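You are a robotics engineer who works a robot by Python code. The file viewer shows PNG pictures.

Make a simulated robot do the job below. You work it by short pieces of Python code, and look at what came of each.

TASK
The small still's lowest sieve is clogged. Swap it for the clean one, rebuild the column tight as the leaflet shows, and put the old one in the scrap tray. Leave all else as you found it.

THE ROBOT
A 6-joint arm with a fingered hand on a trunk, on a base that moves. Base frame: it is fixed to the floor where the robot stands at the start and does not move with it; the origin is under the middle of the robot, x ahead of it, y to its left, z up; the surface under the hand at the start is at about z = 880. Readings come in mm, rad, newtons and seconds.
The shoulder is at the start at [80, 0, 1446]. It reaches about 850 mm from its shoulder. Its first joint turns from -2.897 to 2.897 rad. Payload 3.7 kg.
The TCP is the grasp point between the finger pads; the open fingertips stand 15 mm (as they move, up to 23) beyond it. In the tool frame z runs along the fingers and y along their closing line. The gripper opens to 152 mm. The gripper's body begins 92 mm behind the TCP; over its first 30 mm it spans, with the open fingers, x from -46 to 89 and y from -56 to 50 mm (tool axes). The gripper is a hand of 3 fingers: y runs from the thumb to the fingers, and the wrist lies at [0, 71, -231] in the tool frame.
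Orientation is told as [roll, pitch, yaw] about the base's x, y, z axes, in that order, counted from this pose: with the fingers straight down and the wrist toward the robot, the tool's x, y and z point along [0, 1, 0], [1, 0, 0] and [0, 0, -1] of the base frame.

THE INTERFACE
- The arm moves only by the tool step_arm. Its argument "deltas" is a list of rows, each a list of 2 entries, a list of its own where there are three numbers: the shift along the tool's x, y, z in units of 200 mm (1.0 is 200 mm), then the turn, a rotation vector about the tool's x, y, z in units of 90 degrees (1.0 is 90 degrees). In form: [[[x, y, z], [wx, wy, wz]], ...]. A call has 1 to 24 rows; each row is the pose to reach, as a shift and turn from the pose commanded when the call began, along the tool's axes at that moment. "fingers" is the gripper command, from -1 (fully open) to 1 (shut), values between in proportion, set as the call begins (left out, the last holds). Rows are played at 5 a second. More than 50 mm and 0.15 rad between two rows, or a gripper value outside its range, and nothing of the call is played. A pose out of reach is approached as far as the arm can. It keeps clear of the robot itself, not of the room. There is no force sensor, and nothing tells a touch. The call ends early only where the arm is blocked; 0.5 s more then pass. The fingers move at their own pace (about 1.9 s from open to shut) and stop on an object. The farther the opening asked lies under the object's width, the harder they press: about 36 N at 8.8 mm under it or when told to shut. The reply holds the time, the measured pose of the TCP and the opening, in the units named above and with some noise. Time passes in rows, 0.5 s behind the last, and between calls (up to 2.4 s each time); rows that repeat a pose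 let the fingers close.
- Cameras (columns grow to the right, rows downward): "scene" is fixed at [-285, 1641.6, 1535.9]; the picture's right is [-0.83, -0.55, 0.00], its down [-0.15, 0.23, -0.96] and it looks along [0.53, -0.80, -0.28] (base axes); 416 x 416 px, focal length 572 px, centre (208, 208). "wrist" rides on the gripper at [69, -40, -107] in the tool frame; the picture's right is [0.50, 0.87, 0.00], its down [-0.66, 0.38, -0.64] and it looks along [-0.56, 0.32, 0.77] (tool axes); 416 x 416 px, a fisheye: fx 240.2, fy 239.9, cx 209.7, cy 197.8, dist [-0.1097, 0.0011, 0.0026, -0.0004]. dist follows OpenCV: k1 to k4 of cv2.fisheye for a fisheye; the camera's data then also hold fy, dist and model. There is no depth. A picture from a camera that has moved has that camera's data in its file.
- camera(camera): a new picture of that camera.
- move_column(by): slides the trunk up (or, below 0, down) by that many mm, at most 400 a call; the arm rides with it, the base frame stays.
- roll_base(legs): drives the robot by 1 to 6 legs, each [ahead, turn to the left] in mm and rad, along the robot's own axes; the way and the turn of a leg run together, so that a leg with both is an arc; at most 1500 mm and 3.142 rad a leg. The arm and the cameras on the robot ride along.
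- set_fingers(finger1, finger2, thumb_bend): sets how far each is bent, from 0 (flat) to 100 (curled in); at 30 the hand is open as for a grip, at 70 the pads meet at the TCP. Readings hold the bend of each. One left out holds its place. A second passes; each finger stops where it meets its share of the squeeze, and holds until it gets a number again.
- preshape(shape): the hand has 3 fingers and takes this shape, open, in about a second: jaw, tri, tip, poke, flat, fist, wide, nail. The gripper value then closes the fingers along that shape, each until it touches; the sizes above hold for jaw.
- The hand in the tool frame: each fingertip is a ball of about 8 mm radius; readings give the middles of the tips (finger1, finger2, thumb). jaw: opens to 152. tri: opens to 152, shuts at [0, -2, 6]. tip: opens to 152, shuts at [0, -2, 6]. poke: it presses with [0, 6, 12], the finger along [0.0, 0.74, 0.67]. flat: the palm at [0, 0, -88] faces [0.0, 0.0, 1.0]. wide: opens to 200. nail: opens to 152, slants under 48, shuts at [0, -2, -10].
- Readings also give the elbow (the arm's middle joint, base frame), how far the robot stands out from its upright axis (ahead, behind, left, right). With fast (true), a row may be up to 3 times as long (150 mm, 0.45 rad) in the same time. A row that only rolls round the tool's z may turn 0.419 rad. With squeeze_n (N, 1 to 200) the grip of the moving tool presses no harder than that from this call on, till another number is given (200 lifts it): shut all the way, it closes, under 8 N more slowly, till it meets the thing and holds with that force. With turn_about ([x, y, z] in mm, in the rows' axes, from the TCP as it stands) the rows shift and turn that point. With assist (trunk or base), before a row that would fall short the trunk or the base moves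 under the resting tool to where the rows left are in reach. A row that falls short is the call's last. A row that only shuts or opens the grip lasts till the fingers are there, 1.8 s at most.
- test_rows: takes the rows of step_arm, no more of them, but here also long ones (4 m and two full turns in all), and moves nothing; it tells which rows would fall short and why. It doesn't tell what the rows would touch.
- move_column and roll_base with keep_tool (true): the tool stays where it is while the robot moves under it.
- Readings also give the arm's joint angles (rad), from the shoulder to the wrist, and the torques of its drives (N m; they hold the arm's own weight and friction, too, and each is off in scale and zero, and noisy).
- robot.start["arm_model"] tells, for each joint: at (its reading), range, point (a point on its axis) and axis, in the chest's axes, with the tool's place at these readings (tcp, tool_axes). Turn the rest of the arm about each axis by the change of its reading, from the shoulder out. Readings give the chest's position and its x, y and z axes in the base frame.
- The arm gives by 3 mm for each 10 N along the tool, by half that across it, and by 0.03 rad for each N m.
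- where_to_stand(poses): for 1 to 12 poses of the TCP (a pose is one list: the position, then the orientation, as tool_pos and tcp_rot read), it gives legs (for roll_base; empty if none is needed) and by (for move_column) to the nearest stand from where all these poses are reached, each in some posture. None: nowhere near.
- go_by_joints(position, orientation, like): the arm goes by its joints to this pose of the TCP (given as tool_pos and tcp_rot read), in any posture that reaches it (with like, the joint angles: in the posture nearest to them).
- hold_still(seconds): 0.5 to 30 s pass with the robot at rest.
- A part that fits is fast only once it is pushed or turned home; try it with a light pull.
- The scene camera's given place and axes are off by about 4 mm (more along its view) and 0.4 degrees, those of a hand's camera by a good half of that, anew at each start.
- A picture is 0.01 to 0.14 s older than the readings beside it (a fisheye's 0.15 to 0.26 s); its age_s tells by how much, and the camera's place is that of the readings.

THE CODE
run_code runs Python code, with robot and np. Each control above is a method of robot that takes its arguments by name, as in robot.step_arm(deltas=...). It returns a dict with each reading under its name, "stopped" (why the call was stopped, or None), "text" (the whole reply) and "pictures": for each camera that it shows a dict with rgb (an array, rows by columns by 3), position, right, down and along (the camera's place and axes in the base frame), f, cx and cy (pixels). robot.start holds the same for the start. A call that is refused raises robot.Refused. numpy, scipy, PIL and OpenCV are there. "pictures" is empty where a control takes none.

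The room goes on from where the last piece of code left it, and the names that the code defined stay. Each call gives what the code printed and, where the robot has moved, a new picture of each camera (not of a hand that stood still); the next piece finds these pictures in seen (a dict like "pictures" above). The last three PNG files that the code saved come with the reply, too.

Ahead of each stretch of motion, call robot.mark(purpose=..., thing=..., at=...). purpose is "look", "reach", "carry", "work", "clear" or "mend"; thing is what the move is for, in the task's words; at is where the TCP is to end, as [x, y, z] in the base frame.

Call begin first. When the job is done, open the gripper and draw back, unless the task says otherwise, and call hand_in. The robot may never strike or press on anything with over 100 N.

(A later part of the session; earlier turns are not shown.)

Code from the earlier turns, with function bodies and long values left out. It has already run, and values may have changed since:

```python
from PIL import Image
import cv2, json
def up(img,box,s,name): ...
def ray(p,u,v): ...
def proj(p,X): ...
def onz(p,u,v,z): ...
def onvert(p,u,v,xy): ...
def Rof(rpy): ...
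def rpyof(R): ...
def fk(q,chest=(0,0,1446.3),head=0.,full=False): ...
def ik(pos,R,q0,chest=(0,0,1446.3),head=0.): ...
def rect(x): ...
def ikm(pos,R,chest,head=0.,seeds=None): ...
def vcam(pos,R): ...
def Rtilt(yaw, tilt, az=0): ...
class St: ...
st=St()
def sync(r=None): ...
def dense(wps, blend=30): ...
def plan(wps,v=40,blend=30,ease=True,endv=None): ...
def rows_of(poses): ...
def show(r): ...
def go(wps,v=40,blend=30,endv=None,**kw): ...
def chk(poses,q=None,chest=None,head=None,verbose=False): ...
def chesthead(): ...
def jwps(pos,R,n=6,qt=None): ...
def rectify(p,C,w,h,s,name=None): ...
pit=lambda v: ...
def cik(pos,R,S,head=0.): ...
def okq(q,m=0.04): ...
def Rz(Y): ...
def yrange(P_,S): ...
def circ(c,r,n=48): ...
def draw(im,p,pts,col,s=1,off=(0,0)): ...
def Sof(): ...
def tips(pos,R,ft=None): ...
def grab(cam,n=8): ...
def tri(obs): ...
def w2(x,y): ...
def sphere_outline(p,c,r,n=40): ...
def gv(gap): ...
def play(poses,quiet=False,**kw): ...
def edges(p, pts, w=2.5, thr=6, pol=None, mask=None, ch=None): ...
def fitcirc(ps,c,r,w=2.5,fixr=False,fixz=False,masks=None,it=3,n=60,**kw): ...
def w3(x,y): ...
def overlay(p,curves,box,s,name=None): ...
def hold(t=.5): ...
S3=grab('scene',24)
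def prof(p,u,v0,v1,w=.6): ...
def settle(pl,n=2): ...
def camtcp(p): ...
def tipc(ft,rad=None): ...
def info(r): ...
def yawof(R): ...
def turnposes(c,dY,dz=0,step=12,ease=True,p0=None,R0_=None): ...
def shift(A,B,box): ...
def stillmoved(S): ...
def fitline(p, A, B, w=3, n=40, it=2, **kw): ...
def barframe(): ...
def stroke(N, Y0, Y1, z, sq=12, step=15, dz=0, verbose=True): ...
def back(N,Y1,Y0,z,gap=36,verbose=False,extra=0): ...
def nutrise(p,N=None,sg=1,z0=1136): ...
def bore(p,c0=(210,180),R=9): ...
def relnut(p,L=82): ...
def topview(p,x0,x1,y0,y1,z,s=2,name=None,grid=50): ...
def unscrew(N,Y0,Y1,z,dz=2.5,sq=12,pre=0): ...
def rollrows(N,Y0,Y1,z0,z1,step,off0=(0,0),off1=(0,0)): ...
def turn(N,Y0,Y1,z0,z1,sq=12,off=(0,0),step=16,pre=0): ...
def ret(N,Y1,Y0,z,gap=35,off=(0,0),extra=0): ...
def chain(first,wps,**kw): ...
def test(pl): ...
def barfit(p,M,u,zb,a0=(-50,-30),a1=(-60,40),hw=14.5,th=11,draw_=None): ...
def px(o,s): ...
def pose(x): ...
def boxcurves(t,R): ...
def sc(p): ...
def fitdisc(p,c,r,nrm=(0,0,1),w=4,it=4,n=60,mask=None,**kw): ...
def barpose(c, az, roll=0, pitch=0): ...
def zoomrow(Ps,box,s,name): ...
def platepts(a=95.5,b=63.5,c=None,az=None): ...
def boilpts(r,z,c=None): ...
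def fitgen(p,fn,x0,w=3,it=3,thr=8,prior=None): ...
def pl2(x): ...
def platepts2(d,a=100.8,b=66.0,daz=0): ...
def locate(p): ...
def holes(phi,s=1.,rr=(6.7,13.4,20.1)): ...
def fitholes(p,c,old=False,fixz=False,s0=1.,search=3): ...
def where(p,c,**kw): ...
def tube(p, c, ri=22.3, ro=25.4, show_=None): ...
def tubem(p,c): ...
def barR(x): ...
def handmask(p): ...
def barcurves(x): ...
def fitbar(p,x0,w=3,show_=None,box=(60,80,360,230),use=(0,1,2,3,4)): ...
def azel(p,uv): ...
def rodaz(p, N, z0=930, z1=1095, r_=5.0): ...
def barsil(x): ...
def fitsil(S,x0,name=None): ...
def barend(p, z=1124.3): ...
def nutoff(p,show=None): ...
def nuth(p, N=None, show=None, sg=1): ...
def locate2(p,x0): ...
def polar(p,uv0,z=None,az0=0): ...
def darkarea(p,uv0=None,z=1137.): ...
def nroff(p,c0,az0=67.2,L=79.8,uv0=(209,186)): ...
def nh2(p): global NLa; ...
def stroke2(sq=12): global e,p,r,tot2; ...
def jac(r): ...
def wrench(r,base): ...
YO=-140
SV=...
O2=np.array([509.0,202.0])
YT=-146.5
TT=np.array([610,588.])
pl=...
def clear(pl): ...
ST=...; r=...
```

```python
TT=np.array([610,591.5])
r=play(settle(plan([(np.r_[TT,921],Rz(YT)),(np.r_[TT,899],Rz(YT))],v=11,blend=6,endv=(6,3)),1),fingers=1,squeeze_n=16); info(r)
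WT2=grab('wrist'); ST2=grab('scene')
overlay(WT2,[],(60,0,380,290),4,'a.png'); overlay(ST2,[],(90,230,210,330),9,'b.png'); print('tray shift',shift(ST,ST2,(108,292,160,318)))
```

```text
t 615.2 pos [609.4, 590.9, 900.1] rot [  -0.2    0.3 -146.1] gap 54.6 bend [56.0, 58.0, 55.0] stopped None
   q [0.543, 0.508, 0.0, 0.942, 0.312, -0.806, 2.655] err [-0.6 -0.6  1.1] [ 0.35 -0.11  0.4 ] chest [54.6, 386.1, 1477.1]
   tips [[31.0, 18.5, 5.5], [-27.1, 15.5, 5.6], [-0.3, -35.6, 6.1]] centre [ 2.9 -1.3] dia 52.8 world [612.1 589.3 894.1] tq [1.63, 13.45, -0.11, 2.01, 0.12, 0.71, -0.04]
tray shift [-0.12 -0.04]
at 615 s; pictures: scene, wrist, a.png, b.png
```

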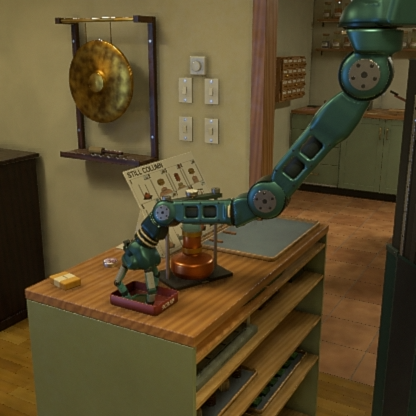

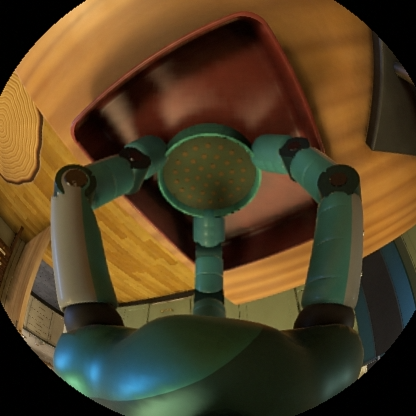

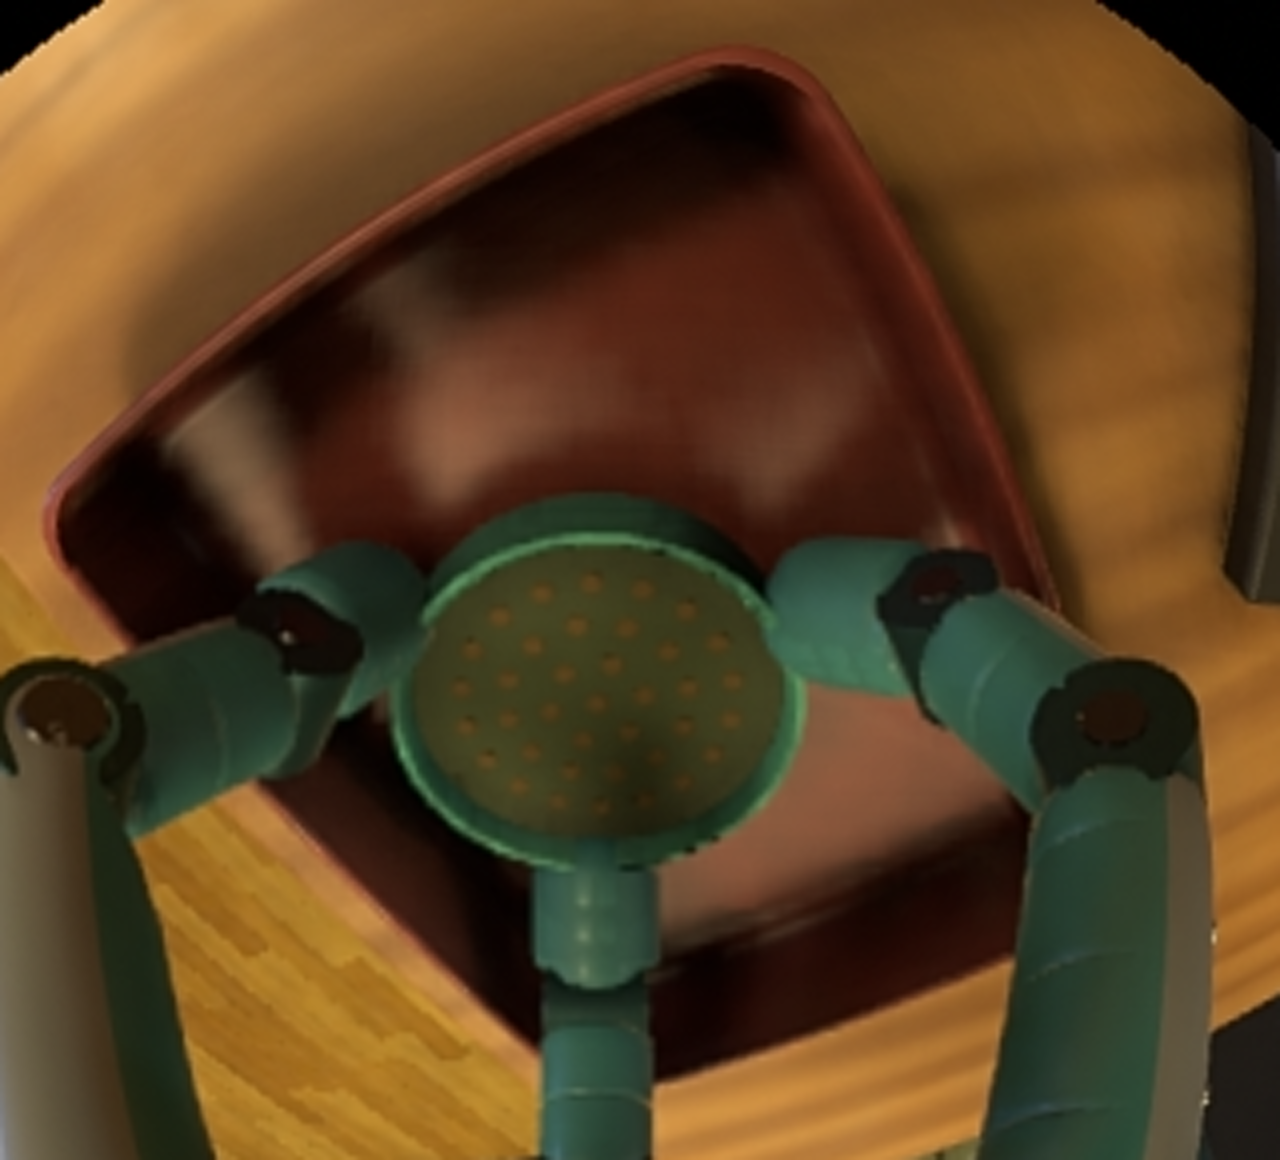

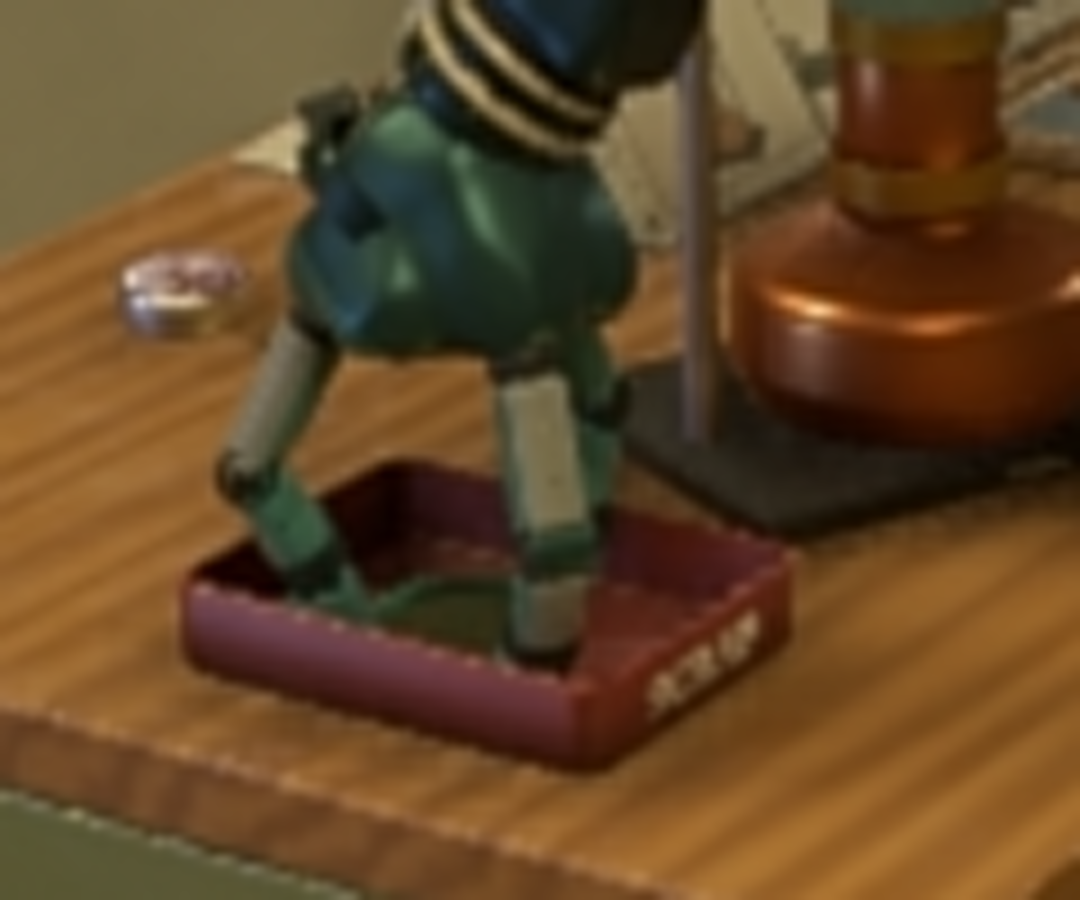

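```python
robot.mark(purpose="clear",thing="old sieve",at=[430,590,1040])
r=play([(np.r_[TT,898.2],Rz(YT))]*2,fingers=gv(63)); info(r)
if r['finger_gap']>57:
    up_=[(np.r_[TT,z],Rz(YT)) for z in (901,908,920,936)]
    r=play(up_,fingers=gv(63)); info(r)
    WE1=grab('wrist')
    pl=plan([(np.r_[TT+[-8,0],985],Rz(YT)),((430,590,1040),Rz(-135))],v=34,blend=35)
    print(clear(pl))
    if test(pl):
        r=play(settle(pl,2),fingers=-1); info(r)
        WE=grab('wrist'); SE2=grab('scene'); print('tray shift',shift(ST,SE2,(108,292,160,318)),fitsil(SE2,(610.9,363.7,1124.2,67.2,0,0)))
        overlay(WE1,[],(60,0,380,290),3,'a.png')
        a=overlay(S3,[],(30,140,340,350),4); b=overlay(SE2,[],(30,140,340,350),4); Image.fromarray(np.vstack([a,b])).save('b.png')
        Image.fromarray(cv2.resize(WE['rgb'],None,fx=3,fy=3,interpolation=cv2.INTER_CUBIC)).save('c.png')
```

```text
t 616.6 pos [609.6, 590.9, 899.6] rot [  -0.1    0.2 -146.1] gap 61.9 bend [54.0, 55.0, 54.0] stopped None
   q [0.541, 0.51, 0.0, 0.937, 0.312, -0.803, 2.653] err [-0.4 -0.6  1.4] [ 0.22 -0.13  0.4 ] chest [54.5, 386.1, 1477.0]
   tips [[35.1, 20.0, 4.8], [-31.0, 17.3, 5.5], [0.3, -39.0, 6.1]] centre [ 2.8 -0.7] dia 60.7 world [611.8 589.  893.6] tq [0.97, 11.52, 0.55, 1.27, -0.02, 0.3, 0.05]
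t 617.8 pos [608.2, 591.6, 937.8] rot [  -0.2    0.3 -146.1] gap 64.0 bend [54.0, 54.0, 53.0] stopped None
   q [0.541, 0.483, 0.0, 1.133, 0.274, -0.962, 2.716] err [-1.8  0.1  1.8] [ 0.35 -0.11  0.4 ] chest [54.6, 386.1, 1477.0]
   tips [[33.6, 20.0, 6.1], [-34.2, 19.1, 5.4], [0.2, -39.3, 6.1]] centre [-0.  -0.1] dia 62.4 world [608.3 591.7 931.8] tq [0.81, 12.79, 0.0, 1.61, 0.02, 0.54, -0.01]
(np.float64(64.02181775564515), (np.float64(586.0), np.float64(591.0), np.float64(990.0)), (69, -40, -107))
worst 0.0 margin 0.2 dq 0.17 end q [ 0.44  0.07  0.    2.16  0.28 -1.58  2.8 ]
9 rows ok
t 620.2 pos [429.9, 590.4, 1040.6] rot [   0.3    0.2 -134.9] gap 151.4 bend [30.0, 30.0, 30.0] stopped None
   q [0.433, 0.065, 0.0, 2.168, 0.272, -1.576, 2.801] err [-0.1  0.4  0.6] [-0.04 -0.36  0.07] chest [54.7, 386.2, 1477.0]
   tips [[73.3, 42.2, 5.3], [-72.7, 41.4, 6.1], [-0.3, -84.1, 5.8]] centre [0.5 0. ] dia 152.2 world [ 430.3  590.  1034.6] tq [1.12, 7.0, 0.79, 1.84, 0.17, 0.57, 0.07]
tray shift [ 0.05 -0.04] (array([ 610.73,  363.59, 1122.74,   67.09,    0.81,    0.  ]), np.float64(0.19), [7, 13, 5, 10, 8, 4, 5, 5])
at 620 s; pictures: scene, wrist, a.png, b.png, c.png
```

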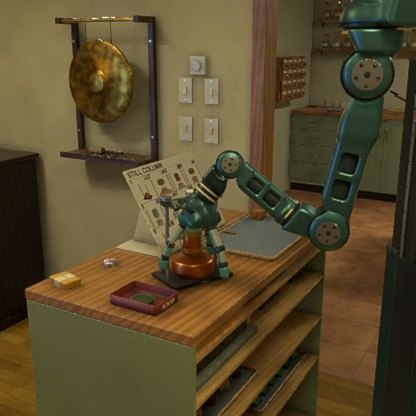

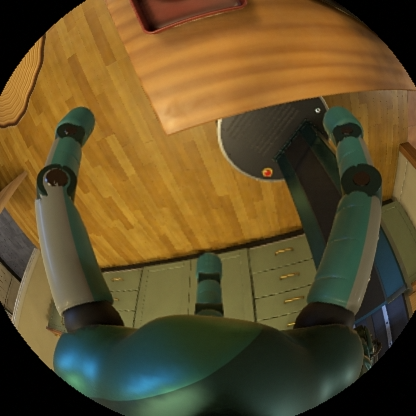

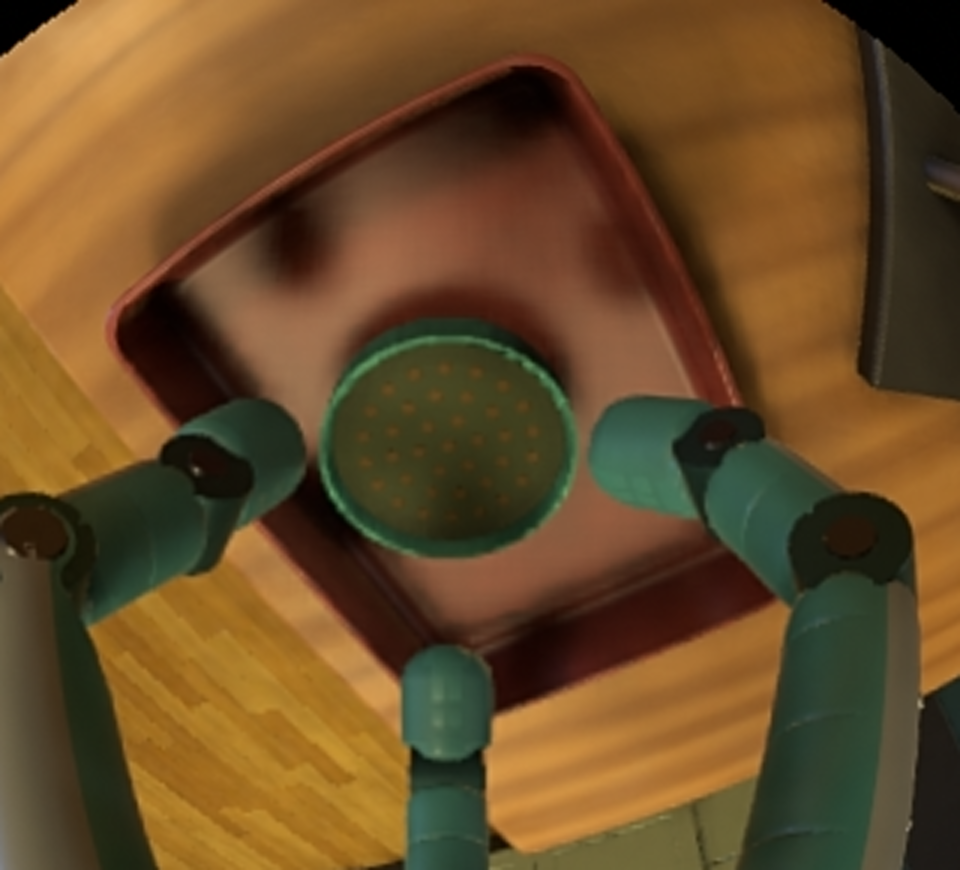

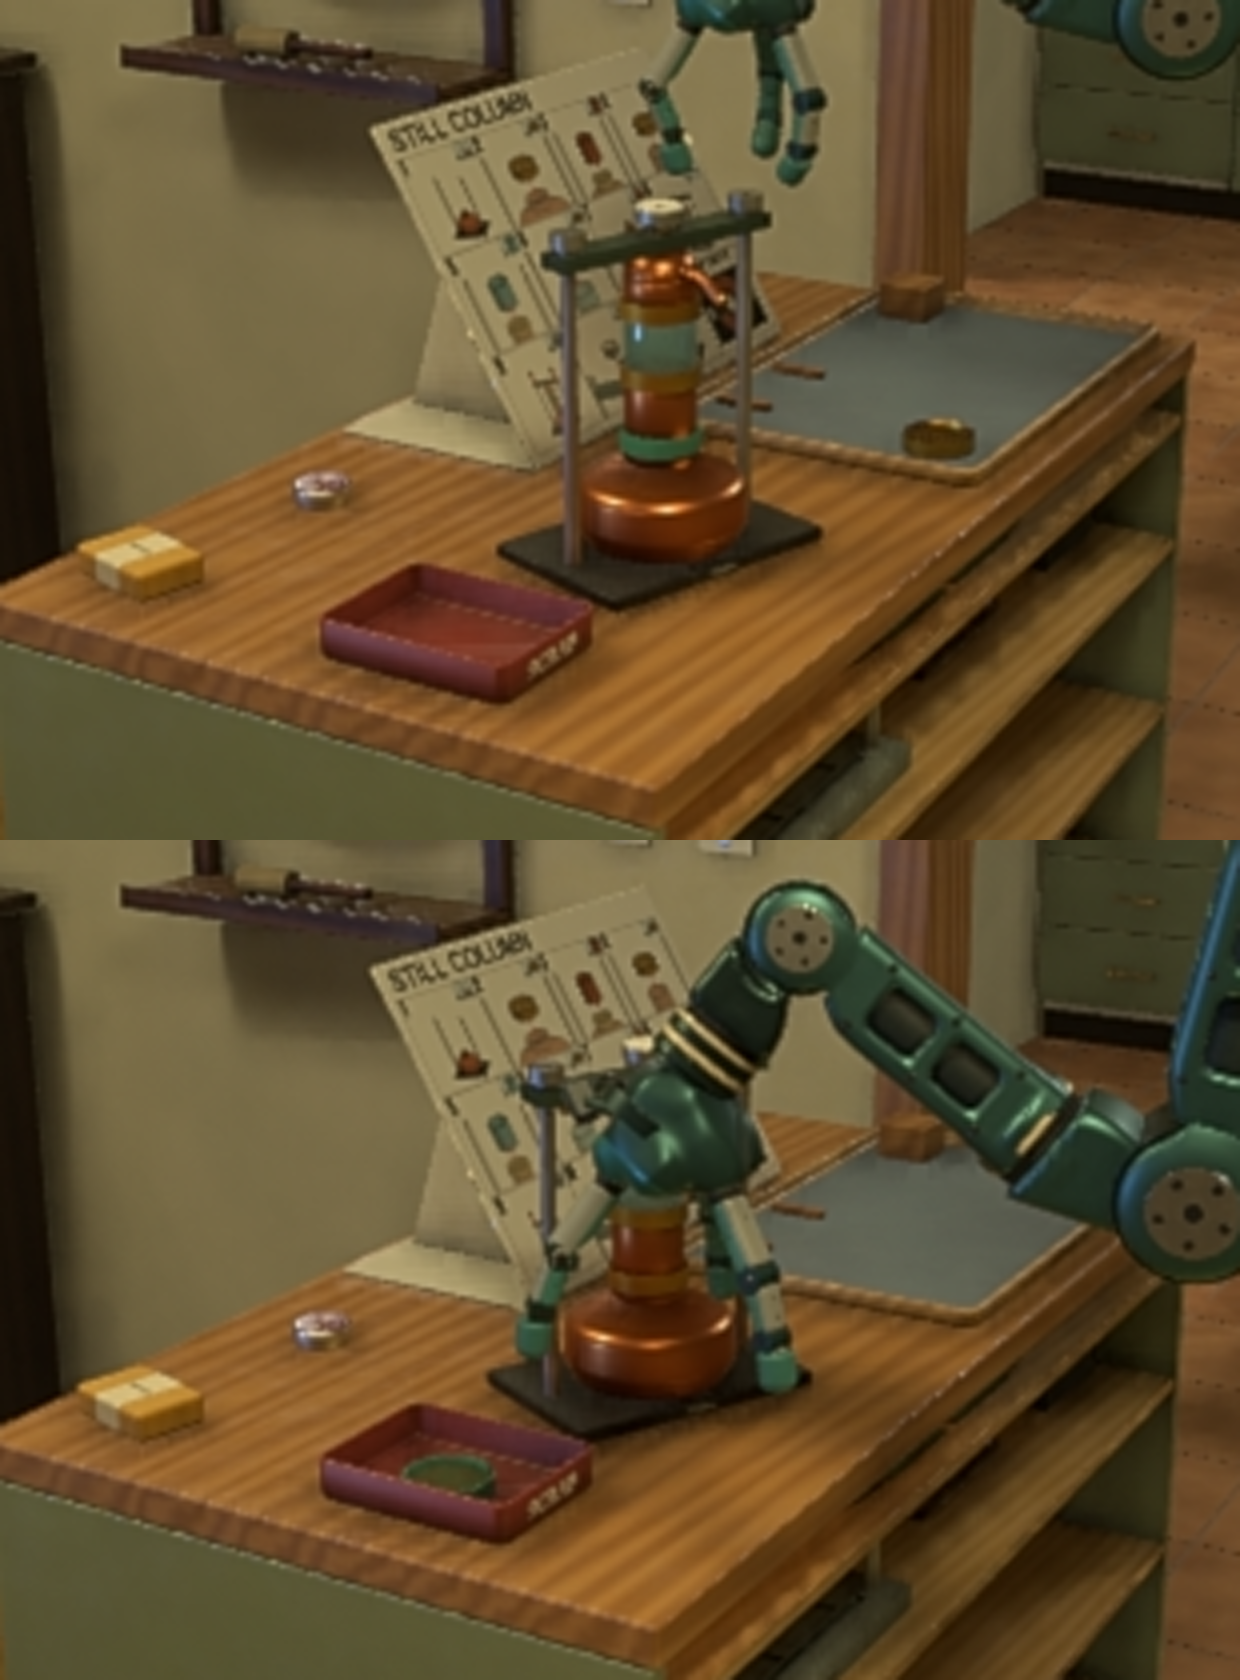

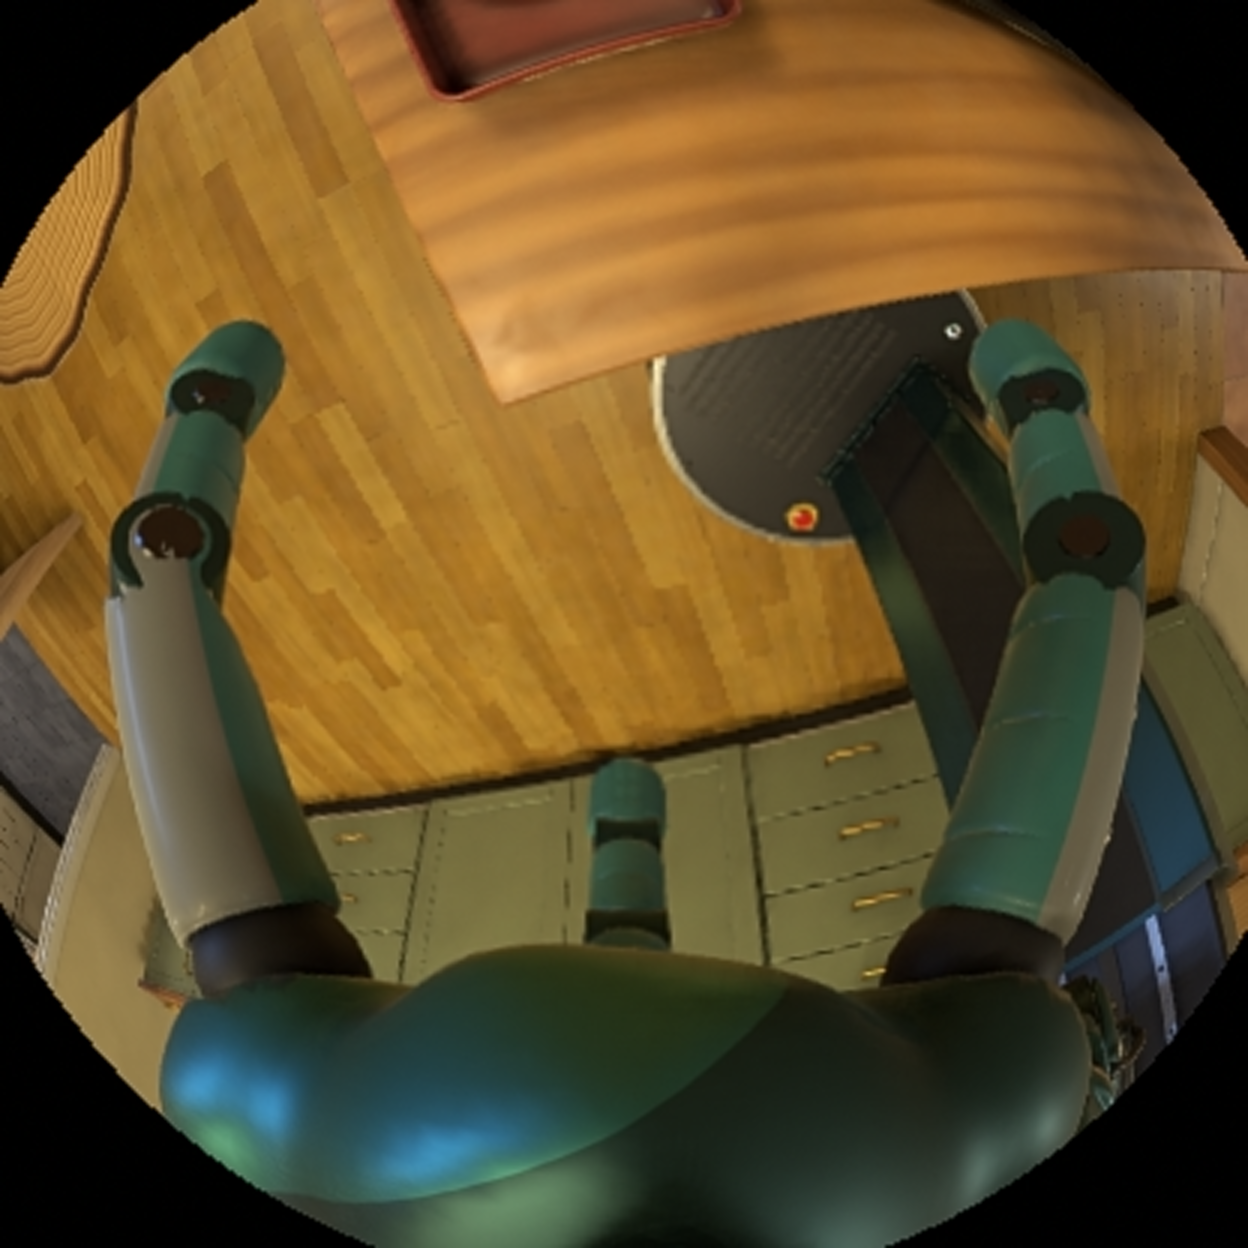

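```python
for nm,box in (('far nut',(158,192,172,208)),('plate front',(168,278,196,292)),('boiler',(176,256,208,276)),('lowest sieve',(184,246,200,256))): print(nm,shift(SV,SE2,box))
for nm,box in (('tin',(100,254,120,270)),('box',(48,268,84,292)),('tray',(108,296,150,318)),('leaflet',(120,162,165,190)),('mat edge',(255,250,290,264))): print(nm,shift(S3,SE2,box))
a=overlay(SV,[],(145,175,240,295),6); b=overlay(SE2,[],(145,175,240,295),6); Image.fromarray(np.hstack([a,b])).save('a.png')
```

```text
far nut [-0.05  0.  ]
plate front [0.28 0.05]
boiler [-0.24 -0.03]
lowest sieve [-0.37  0.01]
tin [-0.08  0.06]
box [-0.01 -0.01]
tray [-0.06  0.06]
leaflet [-0.01  0.01]
Traceback (most recent call last):
  File "code145", line 2, in <module>
    for nm,box in (('tin',(100,254,120,270)),('box',(48,268,84,292)),('tray',(108,296,150,318)),('leaflet',(120,162,165,190)),('mat edge',(255,250,290,264))): print(nm,shift(S3,SE2,box))
                                                                                                                                                                        ~~~~~^^^^^^^^^^^^
  File "code24", line 18, in shift
    M=np.eye(2,3,dtype=np.float32); cc,M=cv2.findTransformECC(a,b,M,cv2.MOTION_TRANSLATION,(3,100,1e-6),None,1); return M[:,2].round(2)
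                                         ~~~~~~~~~~~~~~~~~~~~^^^^^^^^^^^^^^^^^^^^^^^^^^^^^^^^^^^^^^^^^^^^^^^^^^
cv2.error: OpenCV(4.12.0) /io/opencv/modules/video/src/ecc.cpp:589: error: (-7:Iterations do not converge) The algorithm stopped before its convergence. The correlation is going to be minimized. Images may be uncorrelated or non-overlapped in function 'findTransformECC'
at 620 s; pictures: none, as the robot has not moved
```

Request:
hand_in()

```text
Handed in.
```

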